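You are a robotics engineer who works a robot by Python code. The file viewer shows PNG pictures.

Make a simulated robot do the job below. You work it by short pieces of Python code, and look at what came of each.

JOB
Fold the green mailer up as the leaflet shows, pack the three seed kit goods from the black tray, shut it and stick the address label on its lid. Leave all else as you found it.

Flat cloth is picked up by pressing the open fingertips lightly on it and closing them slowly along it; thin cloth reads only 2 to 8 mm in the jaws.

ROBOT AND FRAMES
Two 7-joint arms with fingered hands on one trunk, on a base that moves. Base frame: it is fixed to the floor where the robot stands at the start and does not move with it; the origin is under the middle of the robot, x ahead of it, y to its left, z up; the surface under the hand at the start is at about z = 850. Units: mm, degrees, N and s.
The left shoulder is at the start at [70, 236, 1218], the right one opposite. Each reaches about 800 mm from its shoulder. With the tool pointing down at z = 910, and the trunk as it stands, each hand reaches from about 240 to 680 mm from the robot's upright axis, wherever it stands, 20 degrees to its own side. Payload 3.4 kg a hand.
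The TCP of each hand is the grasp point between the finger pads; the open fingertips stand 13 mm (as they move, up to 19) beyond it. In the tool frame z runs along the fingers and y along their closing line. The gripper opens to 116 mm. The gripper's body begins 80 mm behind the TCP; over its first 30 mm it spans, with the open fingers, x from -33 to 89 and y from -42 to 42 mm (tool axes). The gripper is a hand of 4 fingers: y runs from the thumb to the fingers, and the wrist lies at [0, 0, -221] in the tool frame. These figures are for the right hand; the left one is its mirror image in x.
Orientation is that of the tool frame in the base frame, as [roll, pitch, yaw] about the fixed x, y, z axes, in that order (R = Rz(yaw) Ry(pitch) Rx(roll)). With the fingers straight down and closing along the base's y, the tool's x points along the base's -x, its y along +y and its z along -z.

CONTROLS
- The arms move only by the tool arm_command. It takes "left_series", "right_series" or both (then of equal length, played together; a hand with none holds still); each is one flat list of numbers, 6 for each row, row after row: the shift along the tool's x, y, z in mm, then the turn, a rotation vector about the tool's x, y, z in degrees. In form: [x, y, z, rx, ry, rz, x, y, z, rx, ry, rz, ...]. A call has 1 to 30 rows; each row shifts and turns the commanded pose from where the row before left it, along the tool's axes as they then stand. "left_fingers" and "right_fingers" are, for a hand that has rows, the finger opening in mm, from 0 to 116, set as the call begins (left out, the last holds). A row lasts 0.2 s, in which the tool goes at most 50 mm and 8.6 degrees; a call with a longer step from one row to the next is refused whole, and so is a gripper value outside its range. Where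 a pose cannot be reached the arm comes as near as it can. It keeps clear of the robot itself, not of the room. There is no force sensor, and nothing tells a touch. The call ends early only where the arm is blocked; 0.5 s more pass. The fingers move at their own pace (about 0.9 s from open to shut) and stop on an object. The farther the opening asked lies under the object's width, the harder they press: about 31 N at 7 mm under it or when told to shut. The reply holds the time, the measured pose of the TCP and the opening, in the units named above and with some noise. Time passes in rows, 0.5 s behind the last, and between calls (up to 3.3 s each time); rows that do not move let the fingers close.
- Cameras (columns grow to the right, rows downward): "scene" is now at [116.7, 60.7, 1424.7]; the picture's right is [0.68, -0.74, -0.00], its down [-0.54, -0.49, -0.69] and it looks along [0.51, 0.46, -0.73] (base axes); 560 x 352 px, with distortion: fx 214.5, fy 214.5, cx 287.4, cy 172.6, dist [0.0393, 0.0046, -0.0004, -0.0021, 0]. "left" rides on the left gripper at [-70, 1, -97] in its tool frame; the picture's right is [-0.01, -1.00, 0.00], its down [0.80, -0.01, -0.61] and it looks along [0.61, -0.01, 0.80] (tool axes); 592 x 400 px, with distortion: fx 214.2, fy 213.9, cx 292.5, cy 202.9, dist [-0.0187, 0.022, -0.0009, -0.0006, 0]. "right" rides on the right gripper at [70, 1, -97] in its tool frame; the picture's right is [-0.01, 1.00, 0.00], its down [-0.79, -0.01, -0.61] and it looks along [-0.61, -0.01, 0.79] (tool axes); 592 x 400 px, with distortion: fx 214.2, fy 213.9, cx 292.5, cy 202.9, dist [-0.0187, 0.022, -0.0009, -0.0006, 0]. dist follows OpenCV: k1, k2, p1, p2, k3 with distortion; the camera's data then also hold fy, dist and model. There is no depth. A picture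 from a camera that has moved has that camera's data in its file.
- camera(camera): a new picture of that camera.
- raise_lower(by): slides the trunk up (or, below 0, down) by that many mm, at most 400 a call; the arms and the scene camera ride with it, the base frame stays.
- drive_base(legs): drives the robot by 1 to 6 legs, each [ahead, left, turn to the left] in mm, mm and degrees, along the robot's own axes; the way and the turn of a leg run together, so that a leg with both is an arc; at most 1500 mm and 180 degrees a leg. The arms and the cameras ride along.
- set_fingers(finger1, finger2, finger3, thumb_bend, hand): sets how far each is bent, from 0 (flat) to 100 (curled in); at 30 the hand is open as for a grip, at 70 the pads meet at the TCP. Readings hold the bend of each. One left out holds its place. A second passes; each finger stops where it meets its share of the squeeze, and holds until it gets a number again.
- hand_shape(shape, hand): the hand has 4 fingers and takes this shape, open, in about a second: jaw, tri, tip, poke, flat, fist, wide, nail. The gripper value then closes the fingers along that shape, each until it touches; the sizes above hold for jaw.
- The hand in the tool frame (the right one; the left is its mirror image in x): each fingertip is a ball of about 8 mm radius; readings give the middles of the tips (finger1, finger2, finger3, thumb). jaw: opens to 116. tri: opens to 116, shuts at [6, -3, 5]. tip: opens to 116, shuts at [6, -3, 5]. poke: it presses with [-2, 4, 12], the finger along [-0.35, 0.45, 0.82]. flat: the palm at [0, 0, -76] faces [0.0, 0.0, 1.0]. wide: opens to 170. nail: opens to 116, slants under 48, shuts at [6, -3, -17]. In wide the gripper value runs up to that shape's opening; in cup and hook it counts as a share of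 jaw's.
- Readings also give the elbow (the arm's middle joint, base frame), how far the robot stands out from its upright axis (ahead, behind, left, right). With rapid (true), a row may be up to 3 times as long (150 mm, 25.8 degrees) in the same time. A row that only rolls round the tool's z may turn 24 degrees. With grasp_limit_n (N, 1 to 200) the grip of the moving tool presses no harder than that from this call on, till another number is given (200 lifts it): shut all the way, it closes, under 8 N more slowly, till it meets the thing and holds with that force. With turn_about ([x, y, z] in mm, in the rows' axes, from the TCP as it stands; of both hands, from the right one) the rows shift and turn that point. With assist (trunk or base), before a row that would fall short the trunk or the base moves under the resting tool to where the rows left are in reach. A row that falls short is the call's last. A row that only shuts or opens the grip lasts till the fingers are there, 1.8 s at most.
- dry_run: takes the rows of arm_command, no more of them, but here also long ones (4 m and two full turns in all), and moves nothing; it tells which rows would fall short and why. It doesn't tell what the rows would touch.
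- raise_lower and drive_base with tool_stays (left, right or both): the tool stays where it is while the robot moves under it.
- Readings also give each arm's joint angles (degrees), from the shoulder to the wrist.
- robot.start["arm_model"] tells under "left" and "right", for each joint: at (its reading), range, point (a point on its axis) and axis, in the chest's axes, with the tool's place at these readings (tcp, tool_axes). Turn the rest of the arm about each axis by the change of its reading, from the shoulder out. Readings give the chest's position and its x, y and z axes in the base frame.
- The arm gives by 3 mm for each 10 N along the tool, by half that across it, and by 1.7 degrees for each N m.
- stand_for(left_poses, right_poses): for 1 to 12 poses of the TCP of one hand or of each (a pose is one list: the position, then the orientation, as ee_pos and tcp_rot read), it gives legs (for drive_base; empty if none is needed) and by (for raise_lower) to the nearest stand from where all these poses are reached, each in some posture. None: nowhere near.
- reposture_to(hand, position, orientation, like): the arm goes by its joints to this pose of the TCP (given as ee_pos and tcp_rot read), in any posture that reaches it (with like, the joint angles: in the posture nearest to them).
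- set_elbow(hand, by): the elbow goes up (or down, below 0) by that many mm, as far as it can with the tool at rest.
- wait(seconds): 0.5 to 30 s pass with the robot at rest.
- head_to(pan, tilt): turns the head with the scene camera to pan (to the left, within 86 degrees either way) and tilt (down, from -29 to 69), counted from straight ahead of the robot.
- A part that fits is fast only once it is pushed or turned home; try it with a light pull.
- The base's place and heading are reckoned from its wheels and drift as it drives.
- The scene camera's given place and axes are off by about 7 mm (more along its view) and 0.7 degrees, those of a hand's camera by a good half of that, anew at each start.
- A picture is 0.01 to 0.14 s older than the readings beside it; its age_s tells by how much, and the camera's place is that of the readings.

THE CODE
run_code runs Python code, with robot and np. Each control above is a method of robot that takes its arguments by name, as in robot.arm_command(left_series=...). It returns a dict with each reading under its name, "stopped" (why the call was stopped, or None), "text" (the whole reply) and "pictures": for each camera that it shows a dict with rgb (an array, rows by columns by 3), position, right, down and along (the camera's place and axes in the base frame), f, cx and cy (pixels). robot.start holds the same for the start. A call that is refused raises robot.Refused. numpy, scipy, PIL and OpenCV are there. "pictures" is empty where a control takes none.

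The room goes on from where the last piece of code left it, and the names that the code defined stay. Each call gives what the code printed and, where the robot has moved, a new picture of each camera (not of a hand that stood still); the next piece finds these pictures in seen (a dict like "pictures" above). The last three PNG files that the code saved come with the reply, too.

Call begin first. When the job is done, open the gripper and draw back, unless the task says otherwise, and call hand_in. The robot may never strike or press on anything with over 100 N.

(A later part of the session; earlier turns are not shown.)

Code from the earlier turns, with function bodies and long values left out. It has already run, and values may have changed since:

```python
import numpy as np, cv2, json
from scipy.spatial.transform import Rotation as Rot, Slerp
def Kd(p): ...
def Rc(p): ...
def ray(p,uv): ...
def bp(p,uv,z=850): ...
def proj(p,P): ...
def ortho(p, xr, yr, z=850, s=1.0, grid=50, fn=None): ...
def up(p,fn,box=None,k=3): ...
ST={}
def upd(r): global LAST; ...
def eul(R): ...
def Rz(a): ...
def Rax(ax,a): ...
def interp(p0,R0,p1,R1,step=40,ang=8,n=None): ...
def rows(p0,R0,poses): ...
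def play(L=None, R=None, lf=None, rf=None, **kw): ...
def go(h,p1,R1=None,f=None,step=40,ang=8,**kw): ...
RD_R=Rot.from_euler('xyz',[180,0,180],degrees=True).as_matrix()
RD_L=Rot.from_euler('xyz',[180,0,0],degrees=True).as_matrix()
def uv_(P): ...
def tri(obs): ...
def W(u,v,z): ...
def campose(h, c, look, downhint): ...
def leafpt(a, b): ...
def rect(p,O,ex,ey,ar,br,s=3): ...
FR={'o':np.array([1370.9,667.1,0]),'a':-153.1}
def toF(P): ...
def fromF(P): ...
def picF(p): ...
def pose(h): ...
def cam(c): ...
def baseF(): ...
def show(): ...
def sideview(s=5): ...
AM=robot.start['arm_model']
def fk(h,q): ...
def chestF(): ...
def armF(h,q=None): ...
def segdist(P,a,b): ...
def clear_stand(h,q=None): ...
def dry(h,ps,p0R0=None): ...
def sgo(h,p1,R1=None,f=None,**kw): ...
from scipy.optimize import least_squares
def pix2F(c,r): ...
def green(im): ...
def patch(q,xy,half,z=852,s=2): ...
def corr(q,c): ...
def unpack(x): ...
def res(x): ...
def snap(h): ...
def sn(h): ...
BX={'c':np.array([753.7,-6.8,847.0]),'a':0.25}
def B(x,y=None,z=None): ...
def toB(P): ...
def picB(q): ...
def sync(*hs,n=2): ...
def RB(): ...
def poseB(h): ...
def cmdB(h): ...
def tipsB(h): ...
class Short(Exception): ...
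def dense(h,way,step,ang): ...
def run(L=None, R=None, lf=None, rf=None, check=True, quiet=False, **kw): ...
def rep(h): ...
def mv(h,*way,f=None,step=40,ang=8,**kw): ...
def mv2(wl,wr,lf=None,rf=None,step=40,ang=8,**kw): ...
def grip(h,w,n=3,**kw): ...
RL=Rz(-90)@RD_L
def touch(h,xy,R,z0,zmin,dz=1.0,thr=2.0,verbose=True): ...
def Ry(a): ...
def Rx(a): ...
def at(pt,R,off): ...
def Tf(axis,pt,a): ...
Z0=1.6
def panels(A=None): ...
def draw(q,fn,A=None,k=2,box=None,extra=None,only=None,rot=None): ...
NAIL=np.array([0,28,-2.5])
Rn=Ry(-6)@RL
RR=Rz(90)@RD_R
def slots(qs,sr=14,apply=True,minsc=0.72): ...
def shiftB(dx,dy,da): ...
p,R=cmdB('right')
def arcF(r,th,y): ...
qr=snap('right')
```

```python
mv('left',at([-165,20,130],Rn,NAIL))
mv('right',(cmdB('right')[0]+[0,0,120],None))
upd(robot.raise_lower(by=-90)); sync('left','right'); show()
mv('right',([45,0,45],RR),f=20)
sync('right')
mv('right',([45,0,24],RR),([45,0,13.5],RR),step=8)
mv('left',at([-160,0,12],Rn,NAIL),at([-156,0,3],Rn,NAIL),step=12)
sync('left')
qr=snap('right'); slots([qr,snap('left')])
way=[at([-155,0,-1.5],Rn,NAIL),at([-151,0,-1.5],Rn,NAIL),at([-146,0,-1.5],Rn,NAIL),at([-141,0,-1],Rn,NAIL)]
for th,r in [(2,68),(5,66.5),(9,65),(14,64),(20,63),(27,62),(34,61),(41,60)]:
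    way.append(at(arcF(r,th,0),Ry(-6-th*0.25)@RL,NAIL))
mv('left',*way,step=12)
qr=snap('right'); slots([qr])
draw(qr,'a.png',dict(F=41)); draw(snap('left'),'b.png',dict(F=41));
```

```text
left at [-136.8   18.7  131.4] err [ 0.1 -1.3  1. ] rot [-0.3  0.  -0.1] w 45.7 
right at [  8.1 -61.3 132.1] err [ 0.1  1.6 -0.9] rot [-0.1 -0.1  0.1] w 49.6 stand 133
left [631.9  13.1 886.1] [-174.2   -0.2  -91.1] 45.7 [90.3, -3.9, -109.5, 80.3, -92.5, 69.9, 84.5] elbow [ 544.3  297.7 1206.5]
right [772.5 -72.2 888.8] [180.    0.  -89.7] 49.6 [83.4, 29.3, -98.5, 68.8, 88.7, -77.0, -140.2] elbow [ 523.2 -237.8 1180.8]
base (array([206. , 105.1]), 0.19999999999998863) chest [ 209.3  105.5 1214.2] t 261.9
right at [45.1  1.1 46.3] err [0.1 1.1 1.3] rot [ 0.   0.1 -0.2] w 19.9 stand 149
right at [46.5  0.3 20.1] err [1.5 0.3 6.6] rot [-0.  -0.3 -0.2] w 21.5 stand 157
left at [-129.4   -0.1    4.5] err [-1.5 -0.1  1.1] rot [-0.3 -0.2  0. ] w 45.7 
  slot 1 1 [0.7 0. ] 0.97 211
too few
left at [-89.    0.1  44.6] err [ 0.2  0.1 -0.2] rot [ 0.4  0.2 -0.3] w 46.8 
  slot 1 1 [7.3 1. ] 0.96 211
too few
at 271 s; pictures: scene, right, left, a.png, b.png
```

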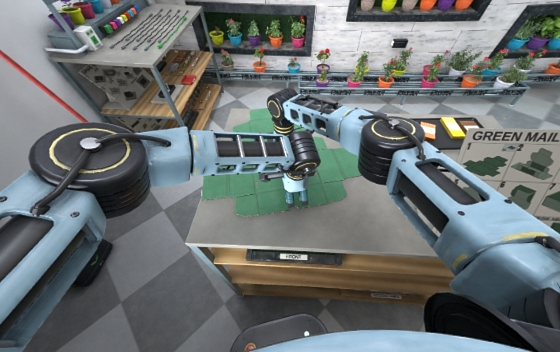

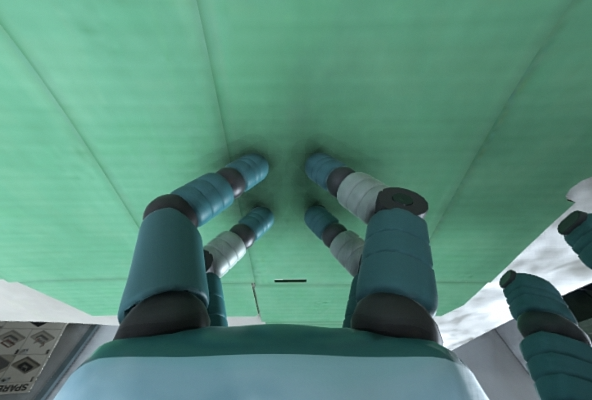

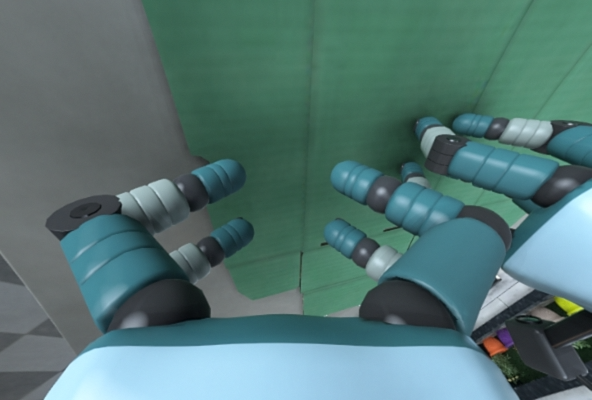

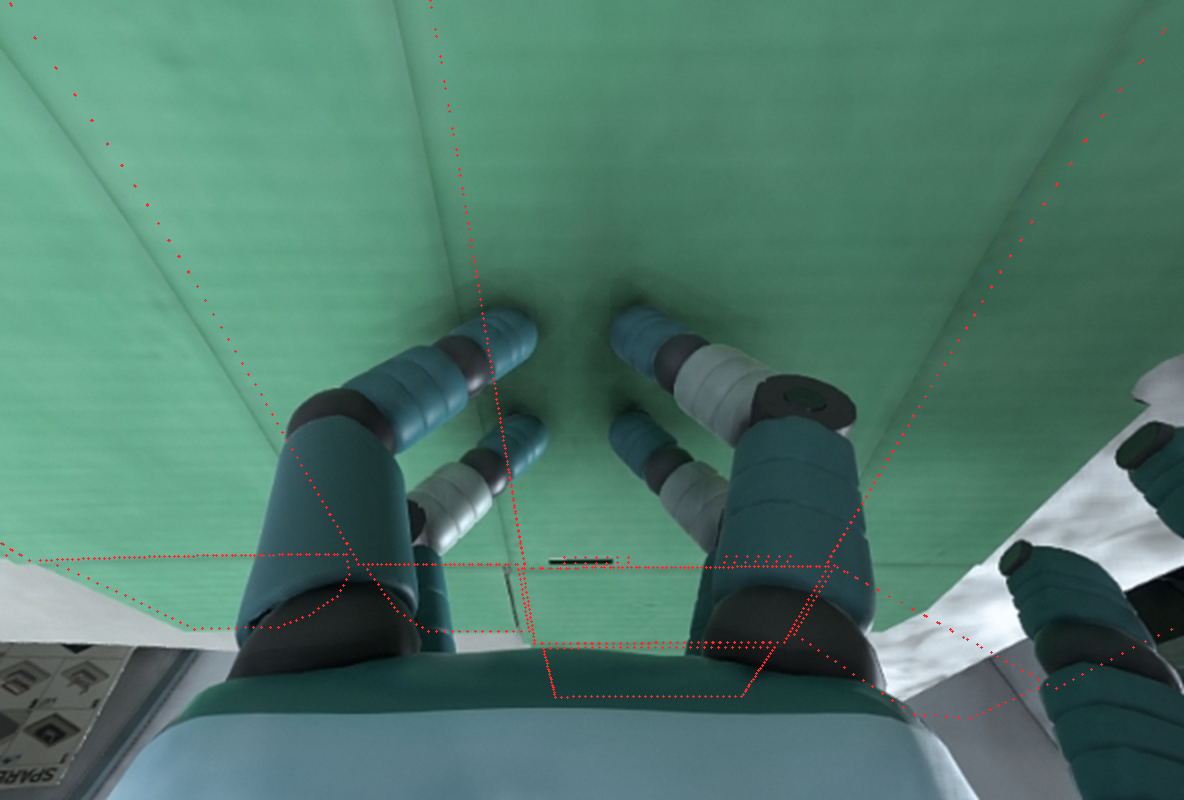

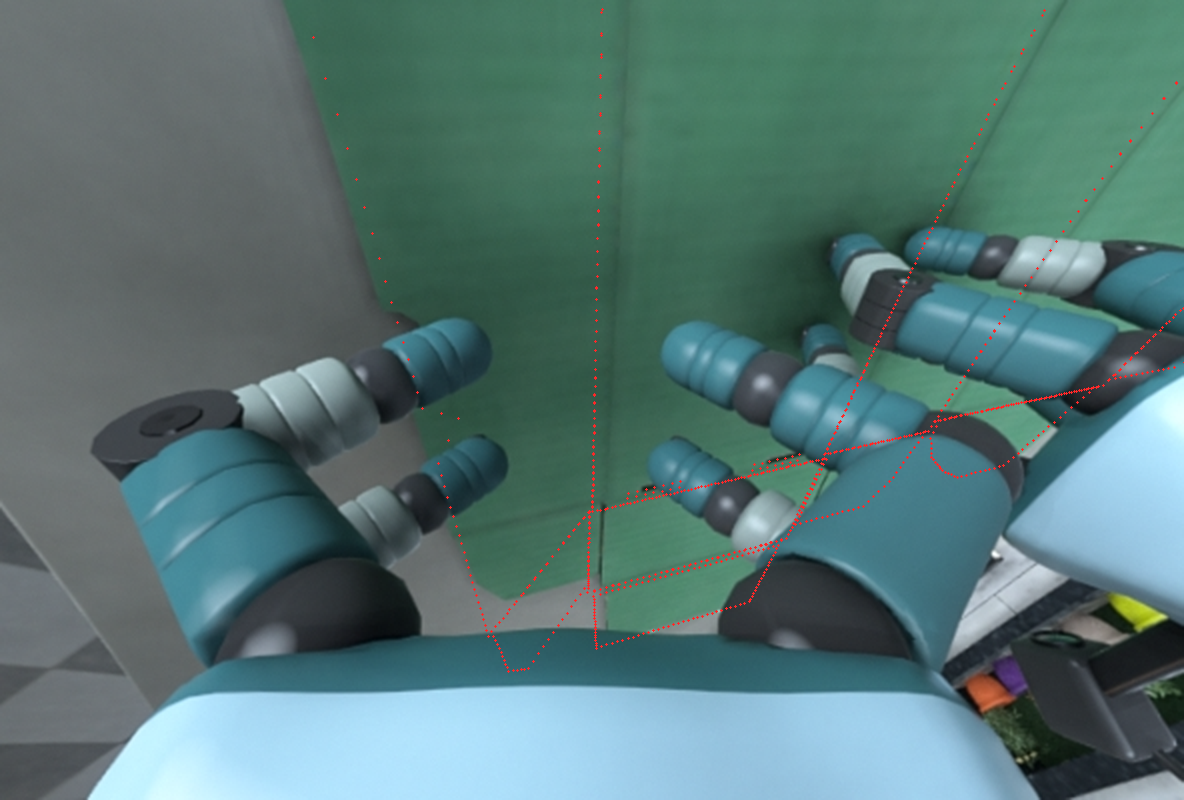

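```python
mv('left',([-140,30,130],RL),([-120,170,200],Rz(-20)@RD_L),f=116)
mv('right',([45,0,100],None),([-100,-40,200],RD_R),f=116)
upd(robot.raise_lower(by=70)); sync('left','right'); show()
ql,qr,qs=snap('left'),snap('right'),snap('scene')
slots([ql,qr])
ortho(ql,(480,1180),(-100,400),z=847,s=1.6,fn='a.png'); ortho(qr,(400,1100),(-480,150),z=847,s=1.6,fn='b.png');
```

```text
left at [-117.   167.7  201.7] err [ 3.  -2.3  1.7] rot [ 0.5  0.1 -0.2] w 115.7 
right at [-98.9 -42.4 199.3] err [ 1.1 -2.4 -0.7] rot [ 0.2 -0.4 -0.1] w 115.7 stand 107
left [ 652.4  158.9 1117.2] [-179.6    0.2  -21.3] 115.7 [108.3, 25.5, -101.1, 98.4, -74.4, 85.1, 139.1] elbow [ 522.6  437.8 1365.1]
right [ 667.2  -48.8 1117.2] [179.9   0.2 179.1] 115.7 [99.9, 44.0, -92.2, 104.5, 97.7, -92.4, -28.5] elbow [ 489.2 -300.8 1320.2]
base (array([206.1, 105.1]), 0.19999999999998863) chest [ 209.3  106.8 1284.3] t 280.7
  slot 1 1 [7.3 1. ] 0.89 435
  slot 1 -1 [6.7 0. ] 0.81 516
  slot -1 1 [6.7 0.7] 0.91 403
  slot 1 1 [8.  1.3] 0.9 444
  slot 1 -1 [7.7 0.3] 0.93 426
  slot -1 1 [6.7 1.3] 0.91 413
  slot -1 -1 [6.3 0.3] 0.94 394
shift [ 7.   0.7 -0.1] res 0.9
box {'c': array([774.2,  -9.1, 847. ]), 'a': np.float64(-1.22637349006191)}
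at 281 s; pictures: scene, right, left, a.png, b.png
```

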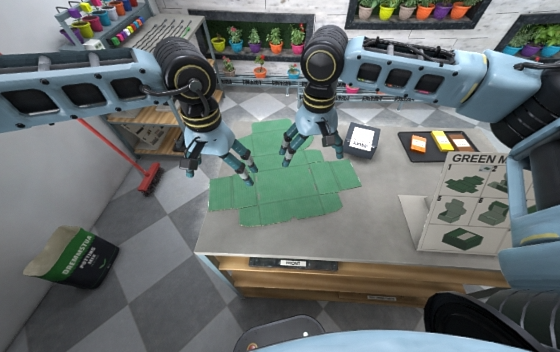

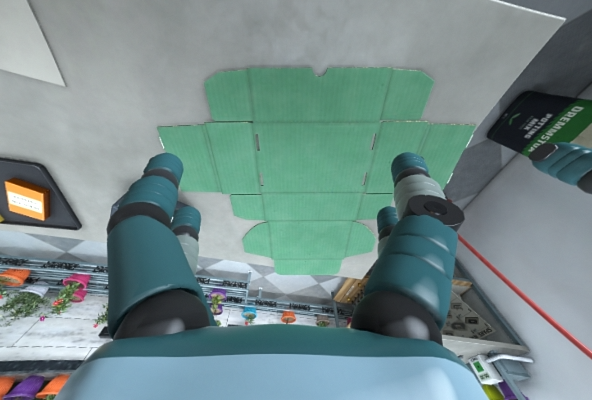

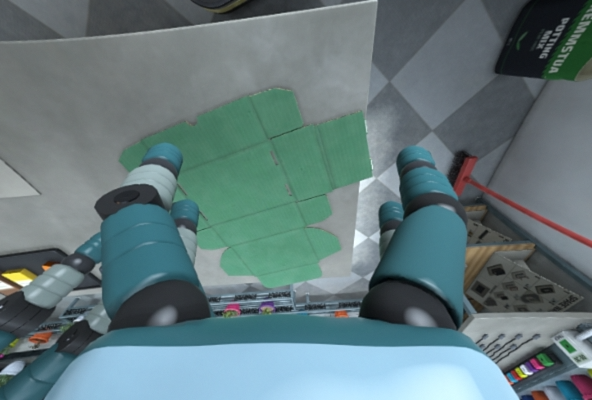

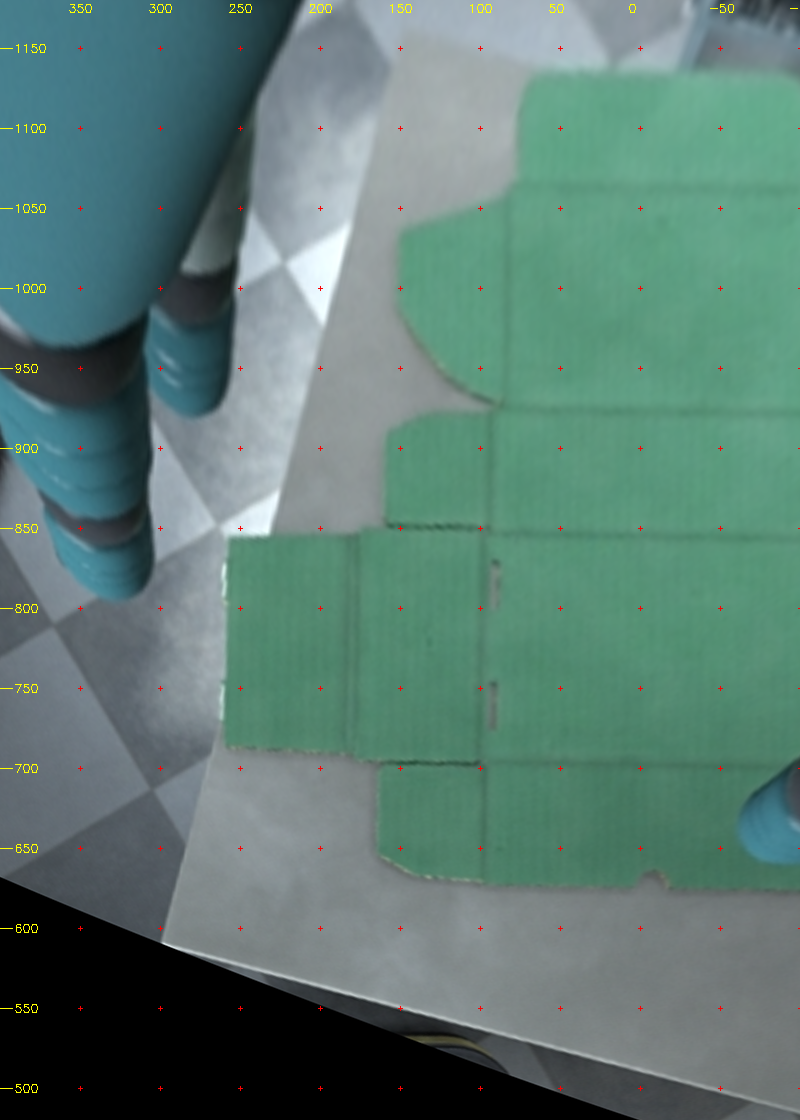

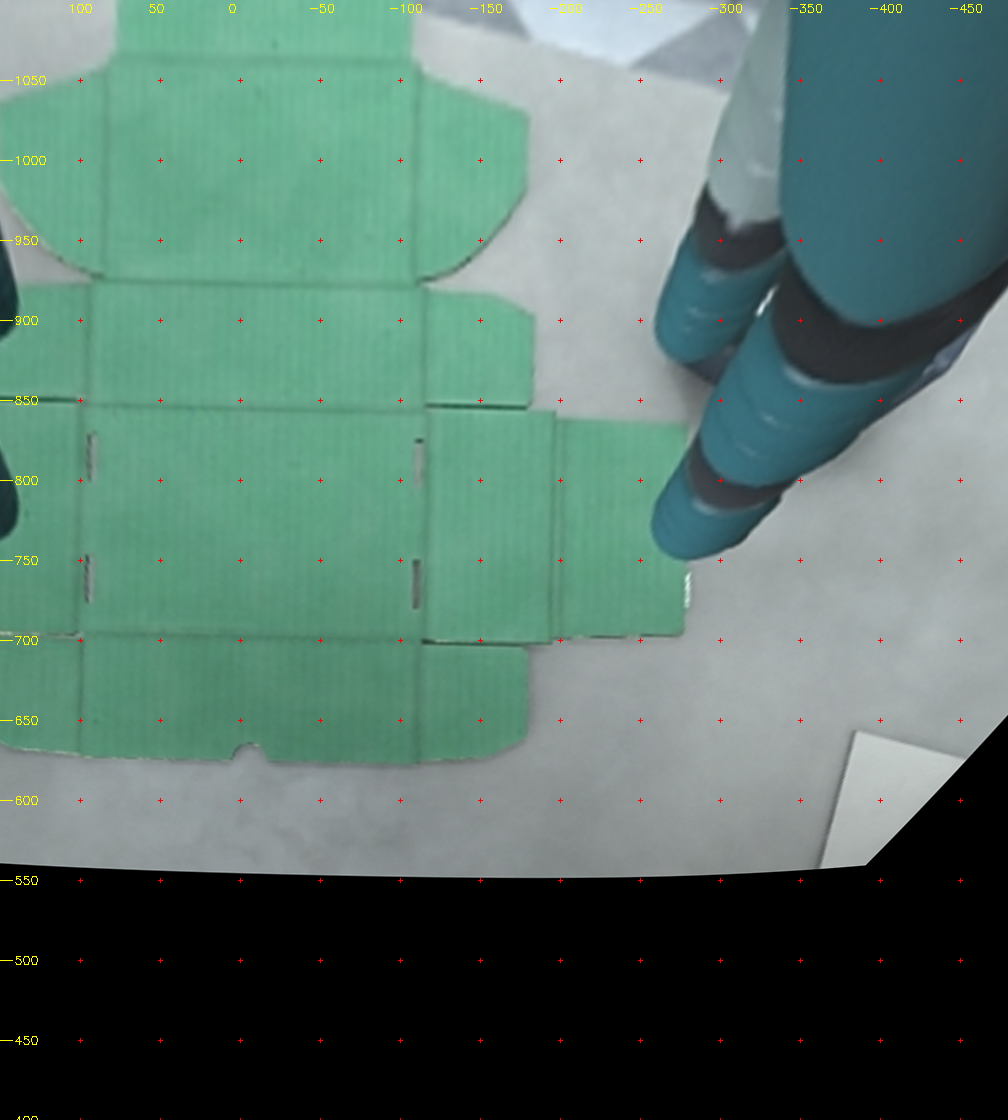

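```python
TO=np.array([591,298,847.]);TA=-14.7
def toT(P): return (np.array(P,float)-TO)@Rz(TA)
def fromT(P): return np.array(P,float)@Rz(TA).T+TO
upd(robot.hand_shape(shape='nail',hand='right'))
NR=np.array([0,-28,-2.5]); Rp=Rx(7)@RD_R
mv('right',at([-103,-182,150],Rp,NR),f=46)
mv('right',at([-103,-182,70],Rp,NR))
if clear_stand('right')>25:
    mv('right',at([-103,-182,15],Rp,NR)); sync('right')
    mv('right',at([-103,-182,-1.5],Rp,NR),step=6)
    print(tipsB('right'))
draw(snap('right'),'a.png');
```

```text
right at [-105.  -155.   150.5] err [-2.  -1.1 -0.4] rot [-0.2  0.4  0.1] w 18.4 stand 93
right at [-103.  -154.1   70.5] err [-0.  -0.2 -0.4] rot [-0.2  0.4  0. ] w 45.7 stand 57
right at [-103.5 -155.3   14.8] err [-0.5 -1.4 -1.1] rot [-0.2  0.4  0. ] w 45.7 stand 42
right at [-102.9 -156.     2. ] err [ 0.1 -2.1  2.6] rot [ 0.2 -0.2  0. ] w 45.1 stand 39
[[-122.  -130.4   20.4]
 [ -84.  -130.2   19.7]
 [ -83.4 -185.6   12.1]
 [-121.8 -185.3   13.7]]
at 289 s; pictures: scene, right, a.png
```

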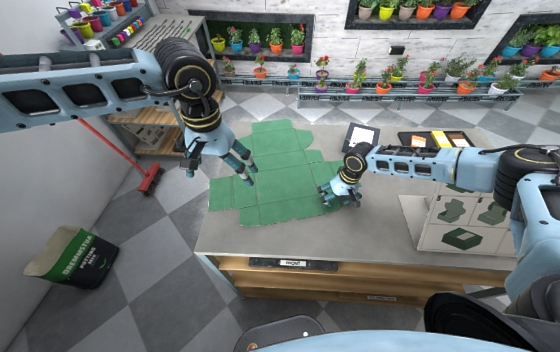

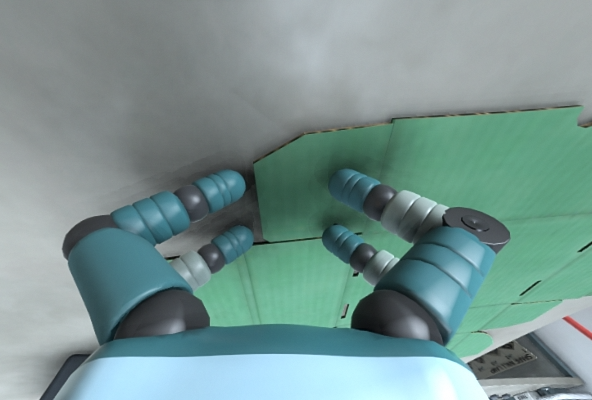

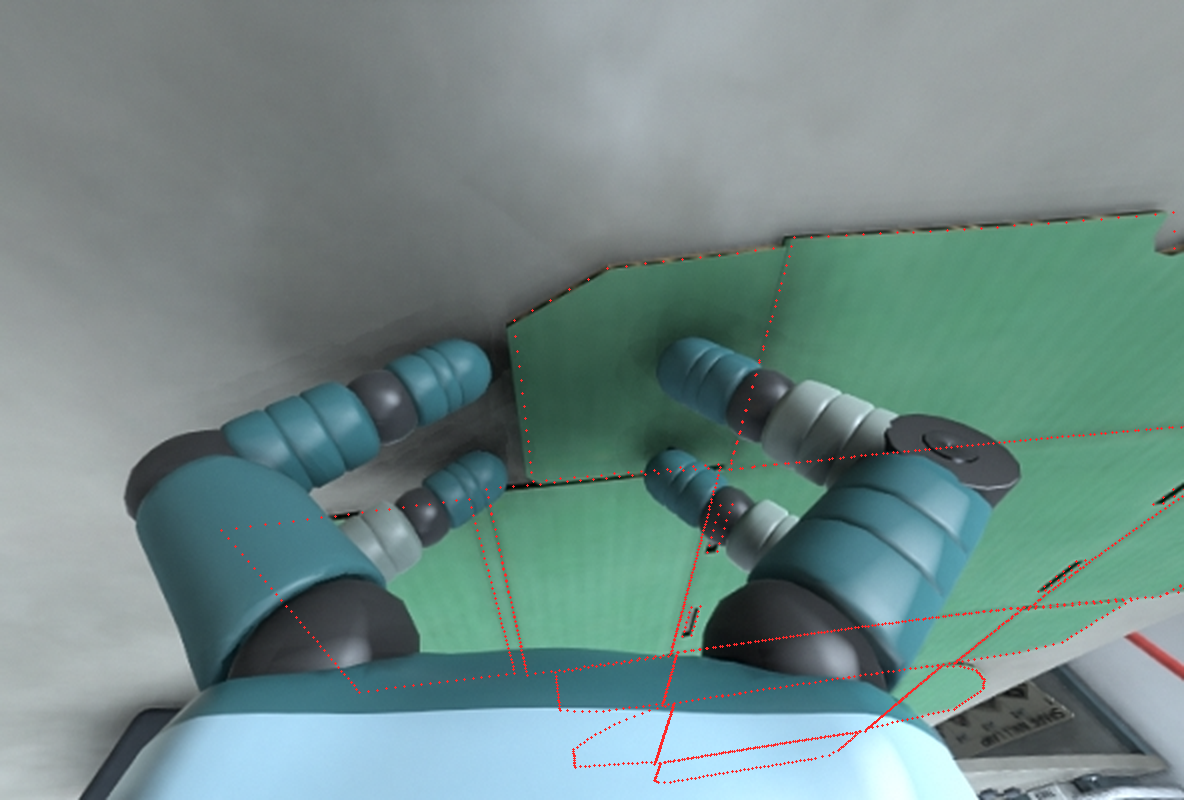

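```python
way=[at([-103,-170,-1.5],Rp,NR)]
for i in range(1,7):
    f=i/6; way.append(at([-103-29*f,-170+88*f,-1.5],Rz(-13*f)@Rp,NR))
mv('right',*way,step=7)
p,R=cmdB('right'); mv('right',(p+[0,-8,0],None),(p+[0,-8,60],None),(p+[0,-8,170],RD_R),step=20)
qr=snap('right'); ql=snap('left')
ortho(qr,(480,1180),(-300,400),z=848.6,s=1.6,fn='a.png');
```

```text
right at [-124.7  -57.1    1.3] err [ 1.  -2.5  1.9] rot [ 0.2 -0.  -0.2] w 45.8 stand 77
right at [-127.4  -65.3  168.8] err [-1.7 -2.6 -0.6] rot [ 0.1 -0.1 -0.6] w 46.3 stand 127
at 296 s; pictures: scene, right, a.png
```

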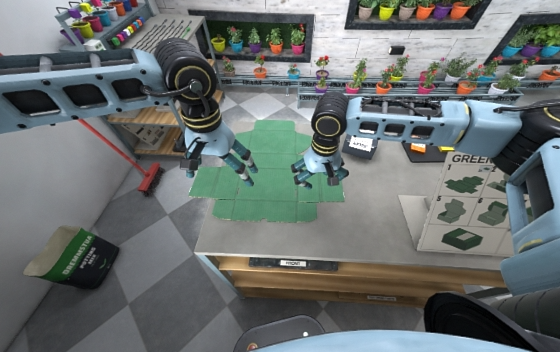

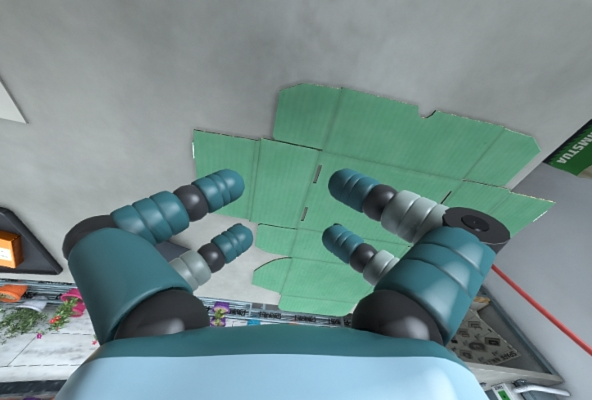

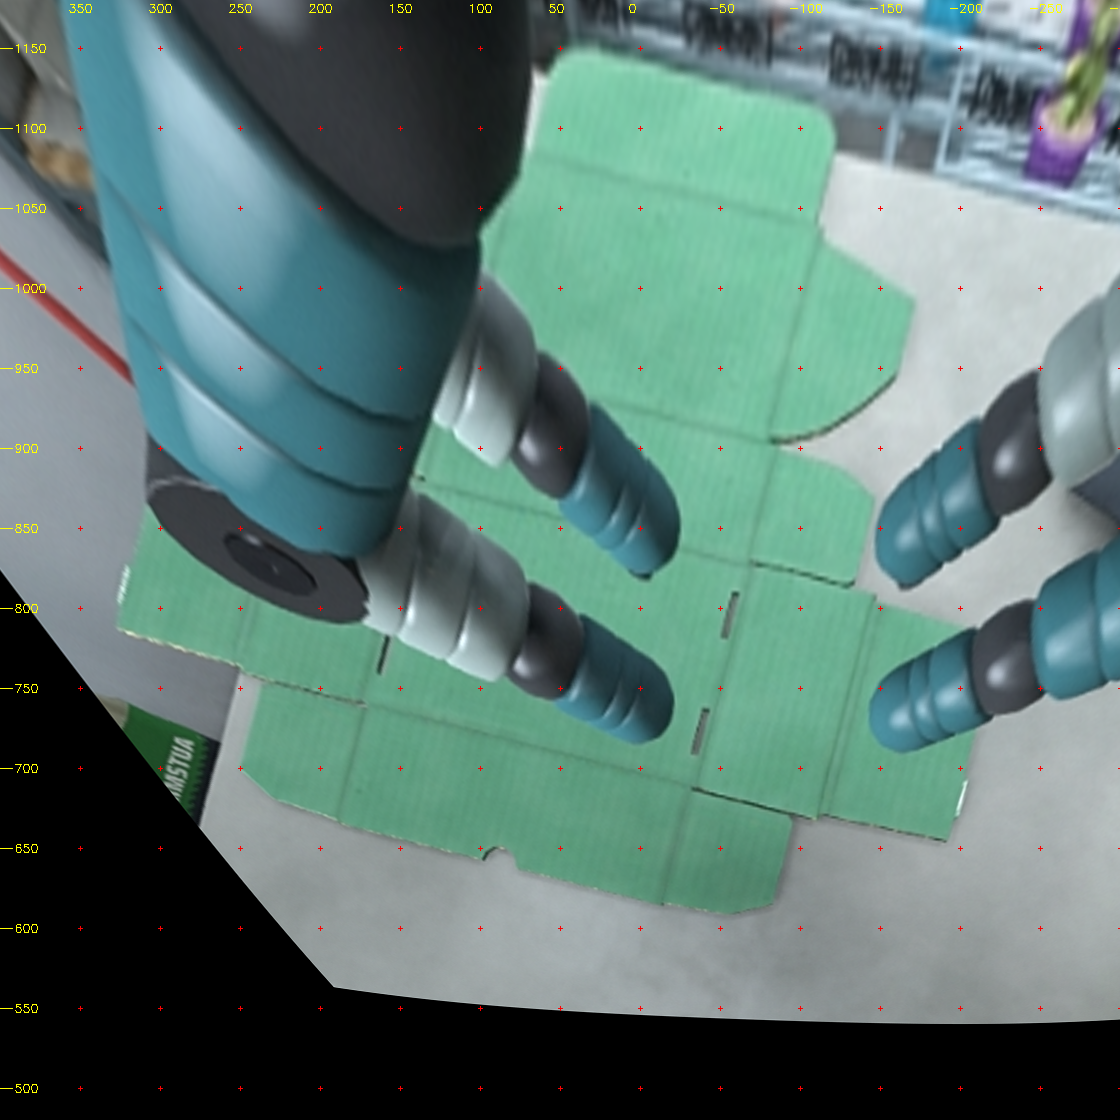

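```python
BX['c']=np.array([784,50,847.]);BX['a']=-14.5
slots([qr,ql]); print('T',toT(BX['c']),BX['a']-TA)
Rp=Rz(-10)@Ry(-70)@RL
way=[([-150,270,120],Rp),([-110,243,22],Rp)]
print(dry('left',[(B(p),RB()@R) for p,R in way]))
upd(robot.hand_shape(shape='jaw',hand='left'))
mv('left',*way,f=44); sync('left'); show(); print(tipsB('left'))
draw(snap('left'),'a.png');
```

```text
slot 1 -1 [1.3 1.3] 0.96 346
  slot -1 -1 [0.3 1.3] 0.97 306
  slot 1 1 [1.  3.3] 0.88 448
  slot 1 -1 [2.7 2.3] 0.85 484
  slot -1 1 [0.7 3. ] 0.9 410
  slot -1 -1 [1.  2.3] 0.89 448
shift [1.  2.3 0.1] res 1.4
box {'c': array([785.6,  52. , 847. ]), 'a': np.float64(-14.390470706712401)}
T [ 250.6 -188.6    0. ] 0.30952929328759815
left hand would fall short: row 1, 2 (row 1: joint 5 at its end (1 is at the shoulder); short by 83.0 mm and 37.0 degrees; another posture of the arm reaches the last pose; with assist the robot looks for a place from which the rows are in reach)
Traceback (most recent call last):
  File "code47", line 8, in <module>
    mv('left',*way,f=44); sync('left'); show(); print(tipsB('left'))
    ~~^^^^^^^^^^^^^^^^^^
  File "code27", line 54, in mv
    return run(L=ps,lf=f,**kw) if h=='left' else run(R=ps,rf=f,**kw)
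           ~~~^^^^^^^^^^^^^^^^
  File "code27", line 36, in run
    if 'every row is in reach' not in t: raise Short('dry: '+t[:600])
                                         ^^^^^^^^^^^^^^^^^^^^^^^^^^^^
Short: dry: left hand would fall short: row 10, 11, 12, 13, 14, 15, 16, 17 (row 10: joint 5 at its end (1 is at the shoulder); short by 12.0 mm and 5.0 degrees; another posture of the arm reaches the last pose; with assist the robot looks for a place from which the rows are in reach)
left fingertips at the last pose, as now bent (base frame): [[874.0, 33.0, 806.0], [873.0, 71.0, 807.0], [827.0, 69.0, 930.0], [829.0, 31.0, 931.0]]
at 297 s; pictures: scene
```

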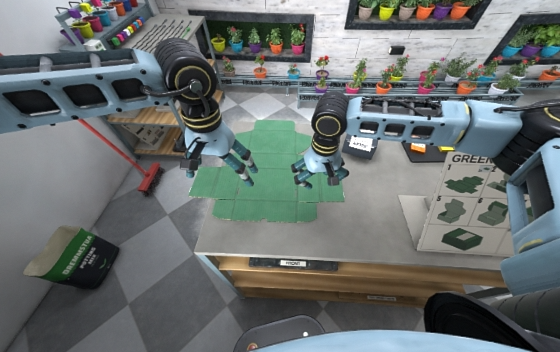

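```python
def ik(h,pB,RBm,q0,w=0.02,chest=None):
    c,Cm=chestF() if chest is None else chest
    pt=Cm.T@(B(pB)-c); Rt=Cm.T@RB()@RBm
    lo,hi=np.array(AM[h]['range']).T
    q=np.clip(np.array(q0,float),lo+1,hi-1)
    for it in range(80):
        p,R,pts,ax=fk(h,q)
        e=np.r_[pt-p,200*Rot.from_matrix(Rt@R.T).as_rotvec()]
        if np.linalg.norm(e)<0.2: break
        J=np.r_[np.cross(ax,p-pts).T,200*ax.T]
        dq=np.degrees(J.T@np.linalg.solve(J@J.T+100*np.eye(6),e))
        dq*=min(1,15/max(abs(dq).max(),1e-9))
        q=np.clip(q+dq,lo+1,hi-1)
    return q,np.linalg.norm(e),min((q-lo).min(),(hi-q).min())
def sols(h,pB,RBm,n=30,top=8,seed=0):
    lo,hi=np.array(AM[h]['range']).T; rng=np.random.default_rng(seed); out=[]
    for i in range(n):
        q0=rng.uniform(lo,hi); q0[:4]=np.array([80,40,-70,90])+rng.normal(0,25,4)
        q,e,m=ik(h,pB,RBm,q0)
        if e<1: out.append((m,q))
    out.sort(key=lambda x:-x[0])
    for m,q in out[:top]:
        print(round(m),np.round(q),'elbow',toB(armF(h,q)[2][3]),('stand %d'%clear_stand(h,q)) if h=='right' else '')
    return [q for m,q in out]
print(ST['left_joint angles'])
s1=sols('left',[-45,232,1],Rp)
print(); s2=sols('left',[-190,232,1],Rp)
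```

```text
[108.2, 25.5, -101.2, 98.4, -74.5, 85.1, 139.1]
65 [ 32.  42. -73.  74. -83. -17. -38.] elbow [-485.   340.4  256.9] 
54 [  12.   31.  -37.   74.  -28.    2. -118.] elbow [-524.6  291.8  206.9] 
50 [  9.  27. -29.  74. 101.  -6. 106.] elbow [-530.4  274.3  196.3] 
46 [  50.   43. -101.   74.  -72.  -29.  -31.] elbow [-447.8  352.1  293.1] 
44 [  13.   31.  -38.   74.  -18.    2. -128.] elbow [-524.2  293.   207.6] 
36 [  56.   41. -111.   74.  -69.  -33.  -28.] elbow [-432.1  351.6  306.5] 
35 [  56.   41. -112.   74.  -68.  -33.  -28.] elbow [-430.7  351.4  307.7] 
31 [ 21.  38. -55.  74.  87.   9. 141.] elbow [-506.7  321.8  232.1] 

45 [  38.   62. -102.   99.  -76.  -41.  -39.] elbow [-535.3  394.8  315.8] 
45 [ 36.  62. -99.  99. -77. -40. -39.] elbow [-539.7  394.2  313.7] 
43 [ -23.   34.  -15.   99.  -37.    6. -119.] elbow [-665.3  278.2  217.3] 
34 [ 10.  61. -67.  99.  95.  29. 138.] elbow [-585.2  379.3  287.6] 
34 [ -7.  54. -44.  99.  85.  19. 138.] elbow [-619.4  355.4  263.7] 
31 [ 36.  62. -99.  99. 103.  40. 141.] elbow [-539.6  394.2  313.7] 
27 [  52.   59. -120.   99.  108.   48.  144.] elbow [-507.3  396.3  329.5] 
27 [-16.  47. -31.  99.  71.  11. 145.] elbow [-642.   329.1  244.6]
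at 297 s; pictures: none, as the robot has not moved
```

```python
def repost(h,pB,RBm,like):
    p=fromF(B(pB)); R=Rz(FR['a'])@RB()@RBm
    r=upd(robot.reposture_to(hand=h,position=[float(x) for x in p],orientation=[float(x) for x in eul(R)],like=[float(x) for x in like]))
    sync(h); show()
mv('left',([-160,330,260],None))
q,e,m=ik('left',[-120,330,160],Rp,[55,50,-100,85,-75,-35,-35]); print(q,e,m)
repost('left',[-120,330,160],Rp,q)
mv('left',([-110,245,60],Rp),([-105,243,22],Rp),f=44); sync('left'); show(); print(tipsB('left'))
draw(snap('left'),'a.png');
```

```text
left at [-160.2  331.8  259.5] err [-0.2  1.8 -0.5] rot [-0.  0. -0.] w 115.7 
[ 63.3  80.7 -99.3 109.2 -69.2 -14.5 -34.3] 0.12256519103534365 34.75095552020106
left [ 751.2  402.1 1006.9] [-110.1   -0.2 -114.7] 116.0 [65.3, 81.3, -101.3, 110.2, -68.4, -14.6, -35.1] elbow [ 335.2  609.9 1251.1]
right [ 647.1  -69.8 1017.8] [-180.     0.1  178.2] 46.3 [90.0, 49.7, -98.1, 110.6, 86.9, -82.4, -27.2] elbow [ 473.7 -319.8 1283.2]
base (array([206. , 105.1]), 0.19999999999998863) chest [ 207.2  106.8 1284.6] t 303.4
left at [-104.2  241.5   21.8] err [ 0.8 -1.5 -0.2] rot [0.2 0.1 0.1] w 32.5 
left [744.9 312.1 869. ] [-110.1    0.2 -114.3] 43.5 [48.2, 55.6, -101.7, 92.4, -67.6, -32.7, -40.7] elbow [ 404.6  551.2 1162.2]
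right [ 647.1  -70.2 1017.7] [-180.     0.1  178.2] 46.3 [90.2, 49.8, -98.0, 110.7, 87.1, -82.5, -27.1] elbow [ 477.5 -321.7 1281. ]
base (array([206. , 105.1]), 0.19999999999998863) chest [ 208.   108.2 1283.5] t 306.2
[[-106.4  261.9   -7.9]
 [-111.8  224.1   -7.4]
 [ -92.6  220.7   49.2]
 [ -87.   257.5   49.1]]
at 306 s; pictures: scene, left, a.png
```

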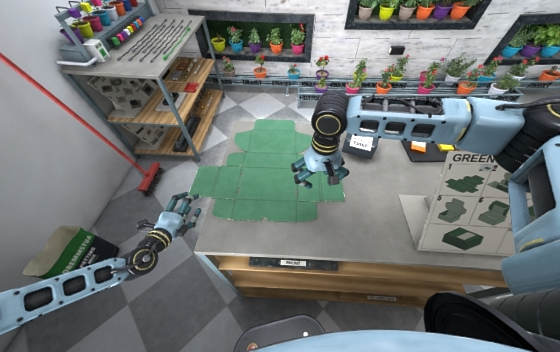

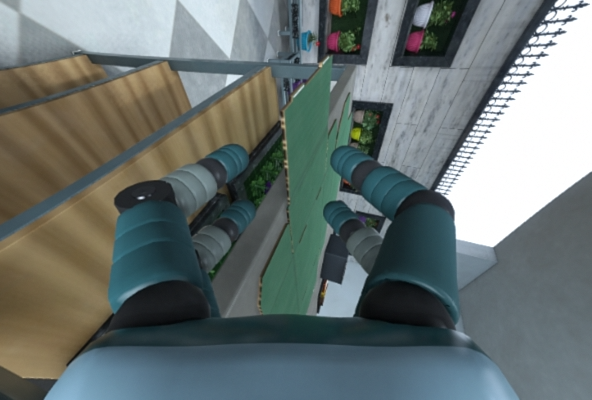

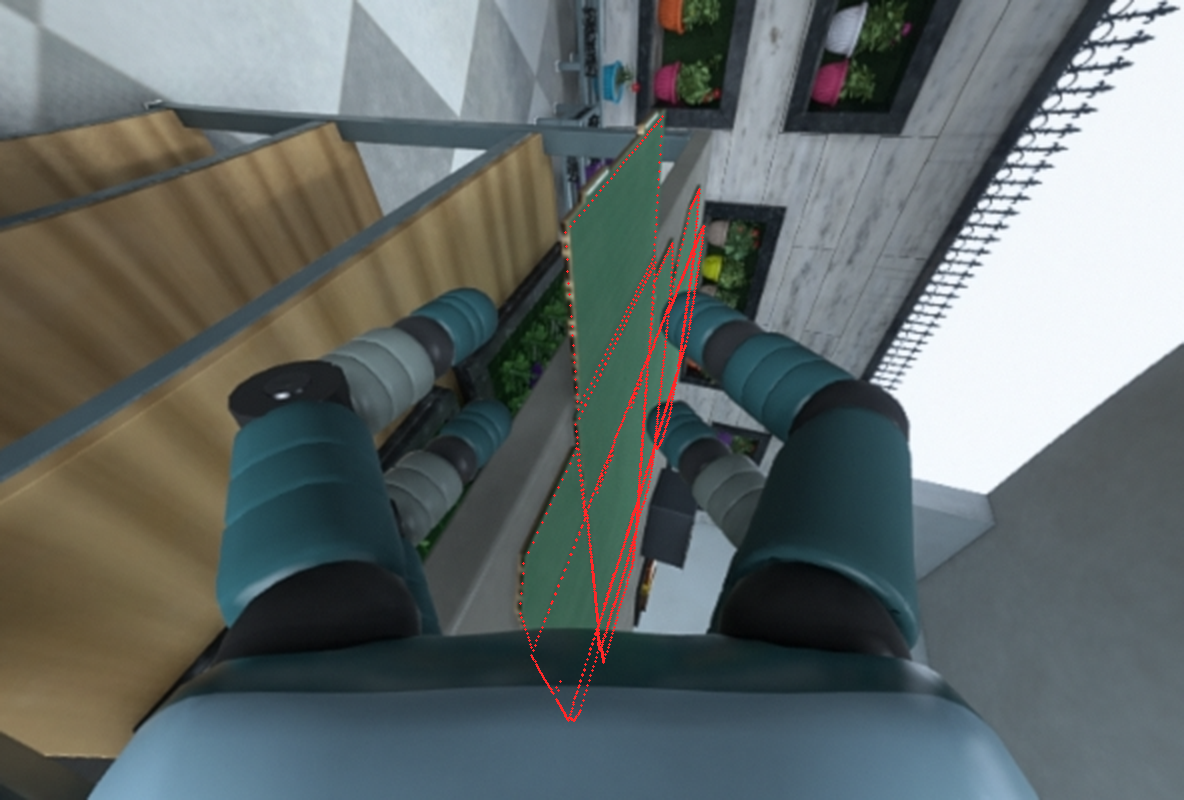

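```python
mv('left',([-85,240,12],Rp),([-48,234,3.5],Rp),step=15)
grip('left',0,n=6,grasp_limit_n=15); print(ST['left_fingertips'])
up(snap('left'),'a.png',k=1.5)
p,R=cmdB('left')
mv('left',(p+[-10,50,0],None),step=10)
up(snap('left'),'b.png',k=1.5)
```

```text
left at [-48.4 234.2   3.4] err [-0.4  0.2 -0.1] rot [0.2 0.1 0.1] w 43.5 
left at [-46.5 234.4   3.7] err [1.5 0.4 0.2] rot [-0.2 -0.3  0.1] w 2.5 
[[-19.3, 5.0, 4.6], [18.9, 5.0, 3.8], [19.3, -9.7, 4.6], [-19.2, -8.0, 3.0]]
left at [-58.  283.5   3.5] err [-0.  -0.5  0. ] rot [-0.  -0.2 -0. ] w 2.9
at 313 s; pictures: scene, left, a.png, b.png
```

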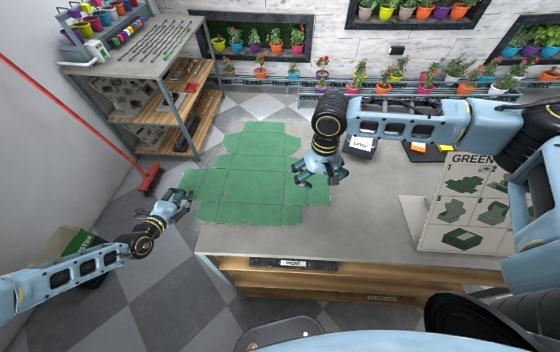

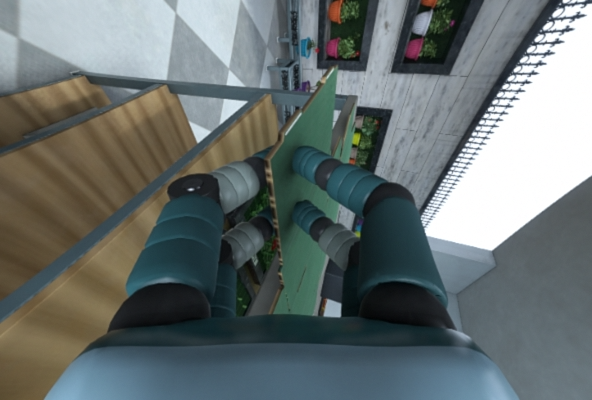

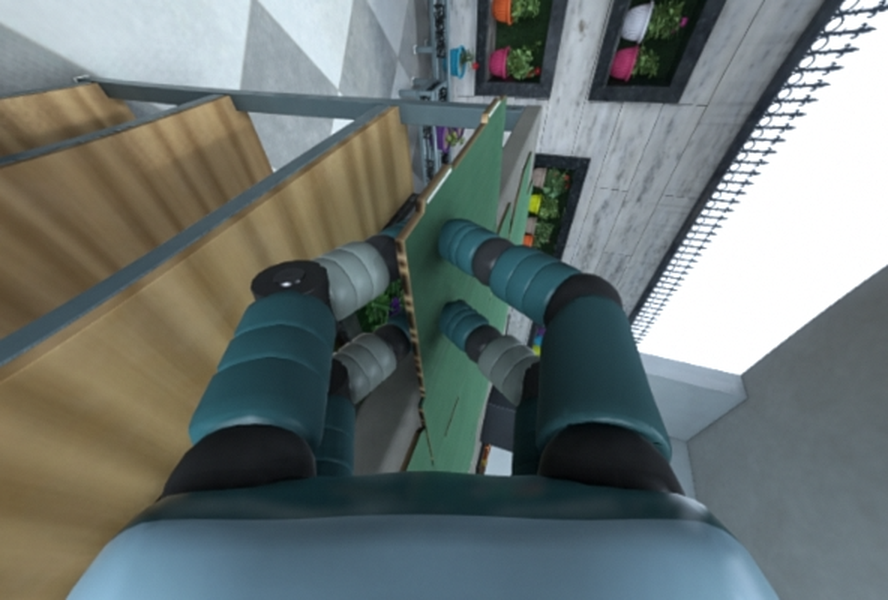

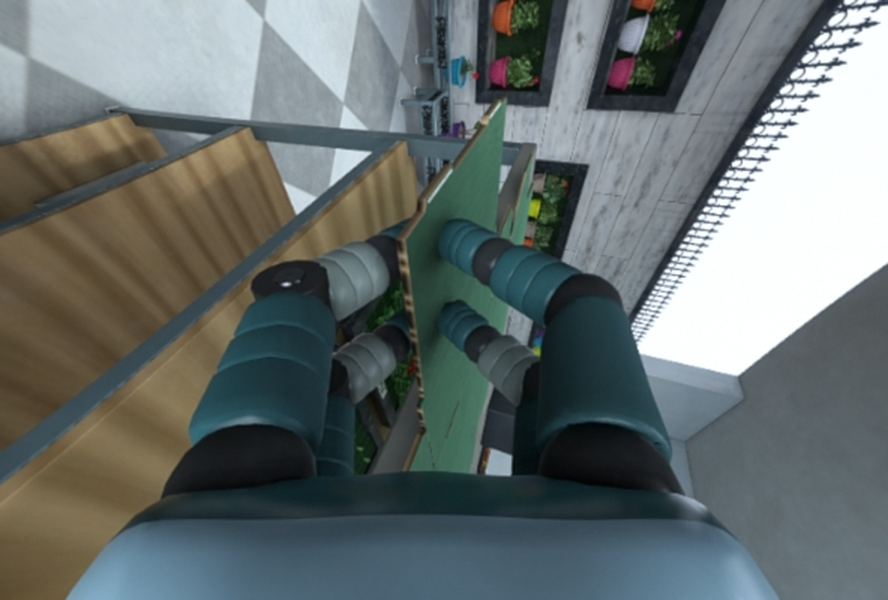

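```python
p,R=cmdB('left')
mv('left',(p+[-40,53,0],None),(p+[-142,53,0],None),step=10)
grip('left',44,n=4)
shiftB(-152,103,0)
p,R=cmdB('left')
mv('left',(p+[-10,90,0],None),(p+[-10,90,170],None),step=25)
qr=snap('right'); qs=snap('scene'); slots([qr,qs],sr=18); print('T',toT(BX['c']),BX['a']-TA)
draw(qs,'a.png',k=3); draw(qr,'b.png');
```

```text
left at [-200.3  338.2    3.3] err [-0.3  1.2 -0.2] rot [ 0.1 -0.1  0.3] w 3.5 
left at [-200.4  338.2    3.1] err [-0.4  1.2 -0.4] rot [-0.  -0.1  0.1] w 44.5 
box {'c': array([663.9, 189.5, 847. ]), 'a': np.float64(-14.390470706712401)}
left at [-58.5 326.5 172.4] err [-0.5  2.5 -1.1] rot [-0.1  0.   0.2] w 44.5 
  slot 1 1 [3.3 3. ] 0.93 459
  slot 1 -1 [9.7 2.3] 0.96 319
  slot -1 -1 [8.7 0.3] 0.97 313
  slot 1 1 [4.3 3.7] 0.79 777
  slot 1 -1 [10.3  2.3] 0.79 727
  slot -1 1 [3.3 1.3] 0.79 748
  slot -1 -1 [ 8.7 -0.3] 0.82 696
shift [6.5 1.6 1.6] res 1.0
box {'c': array([670.6, 189.5, 847. ]), 'a': np.float64(-12.773986616306571)}
T [104.5 -84.8   0. ] 1.9260133836934283
at 322 s; pictures: scene, left, a.png, b.png
```

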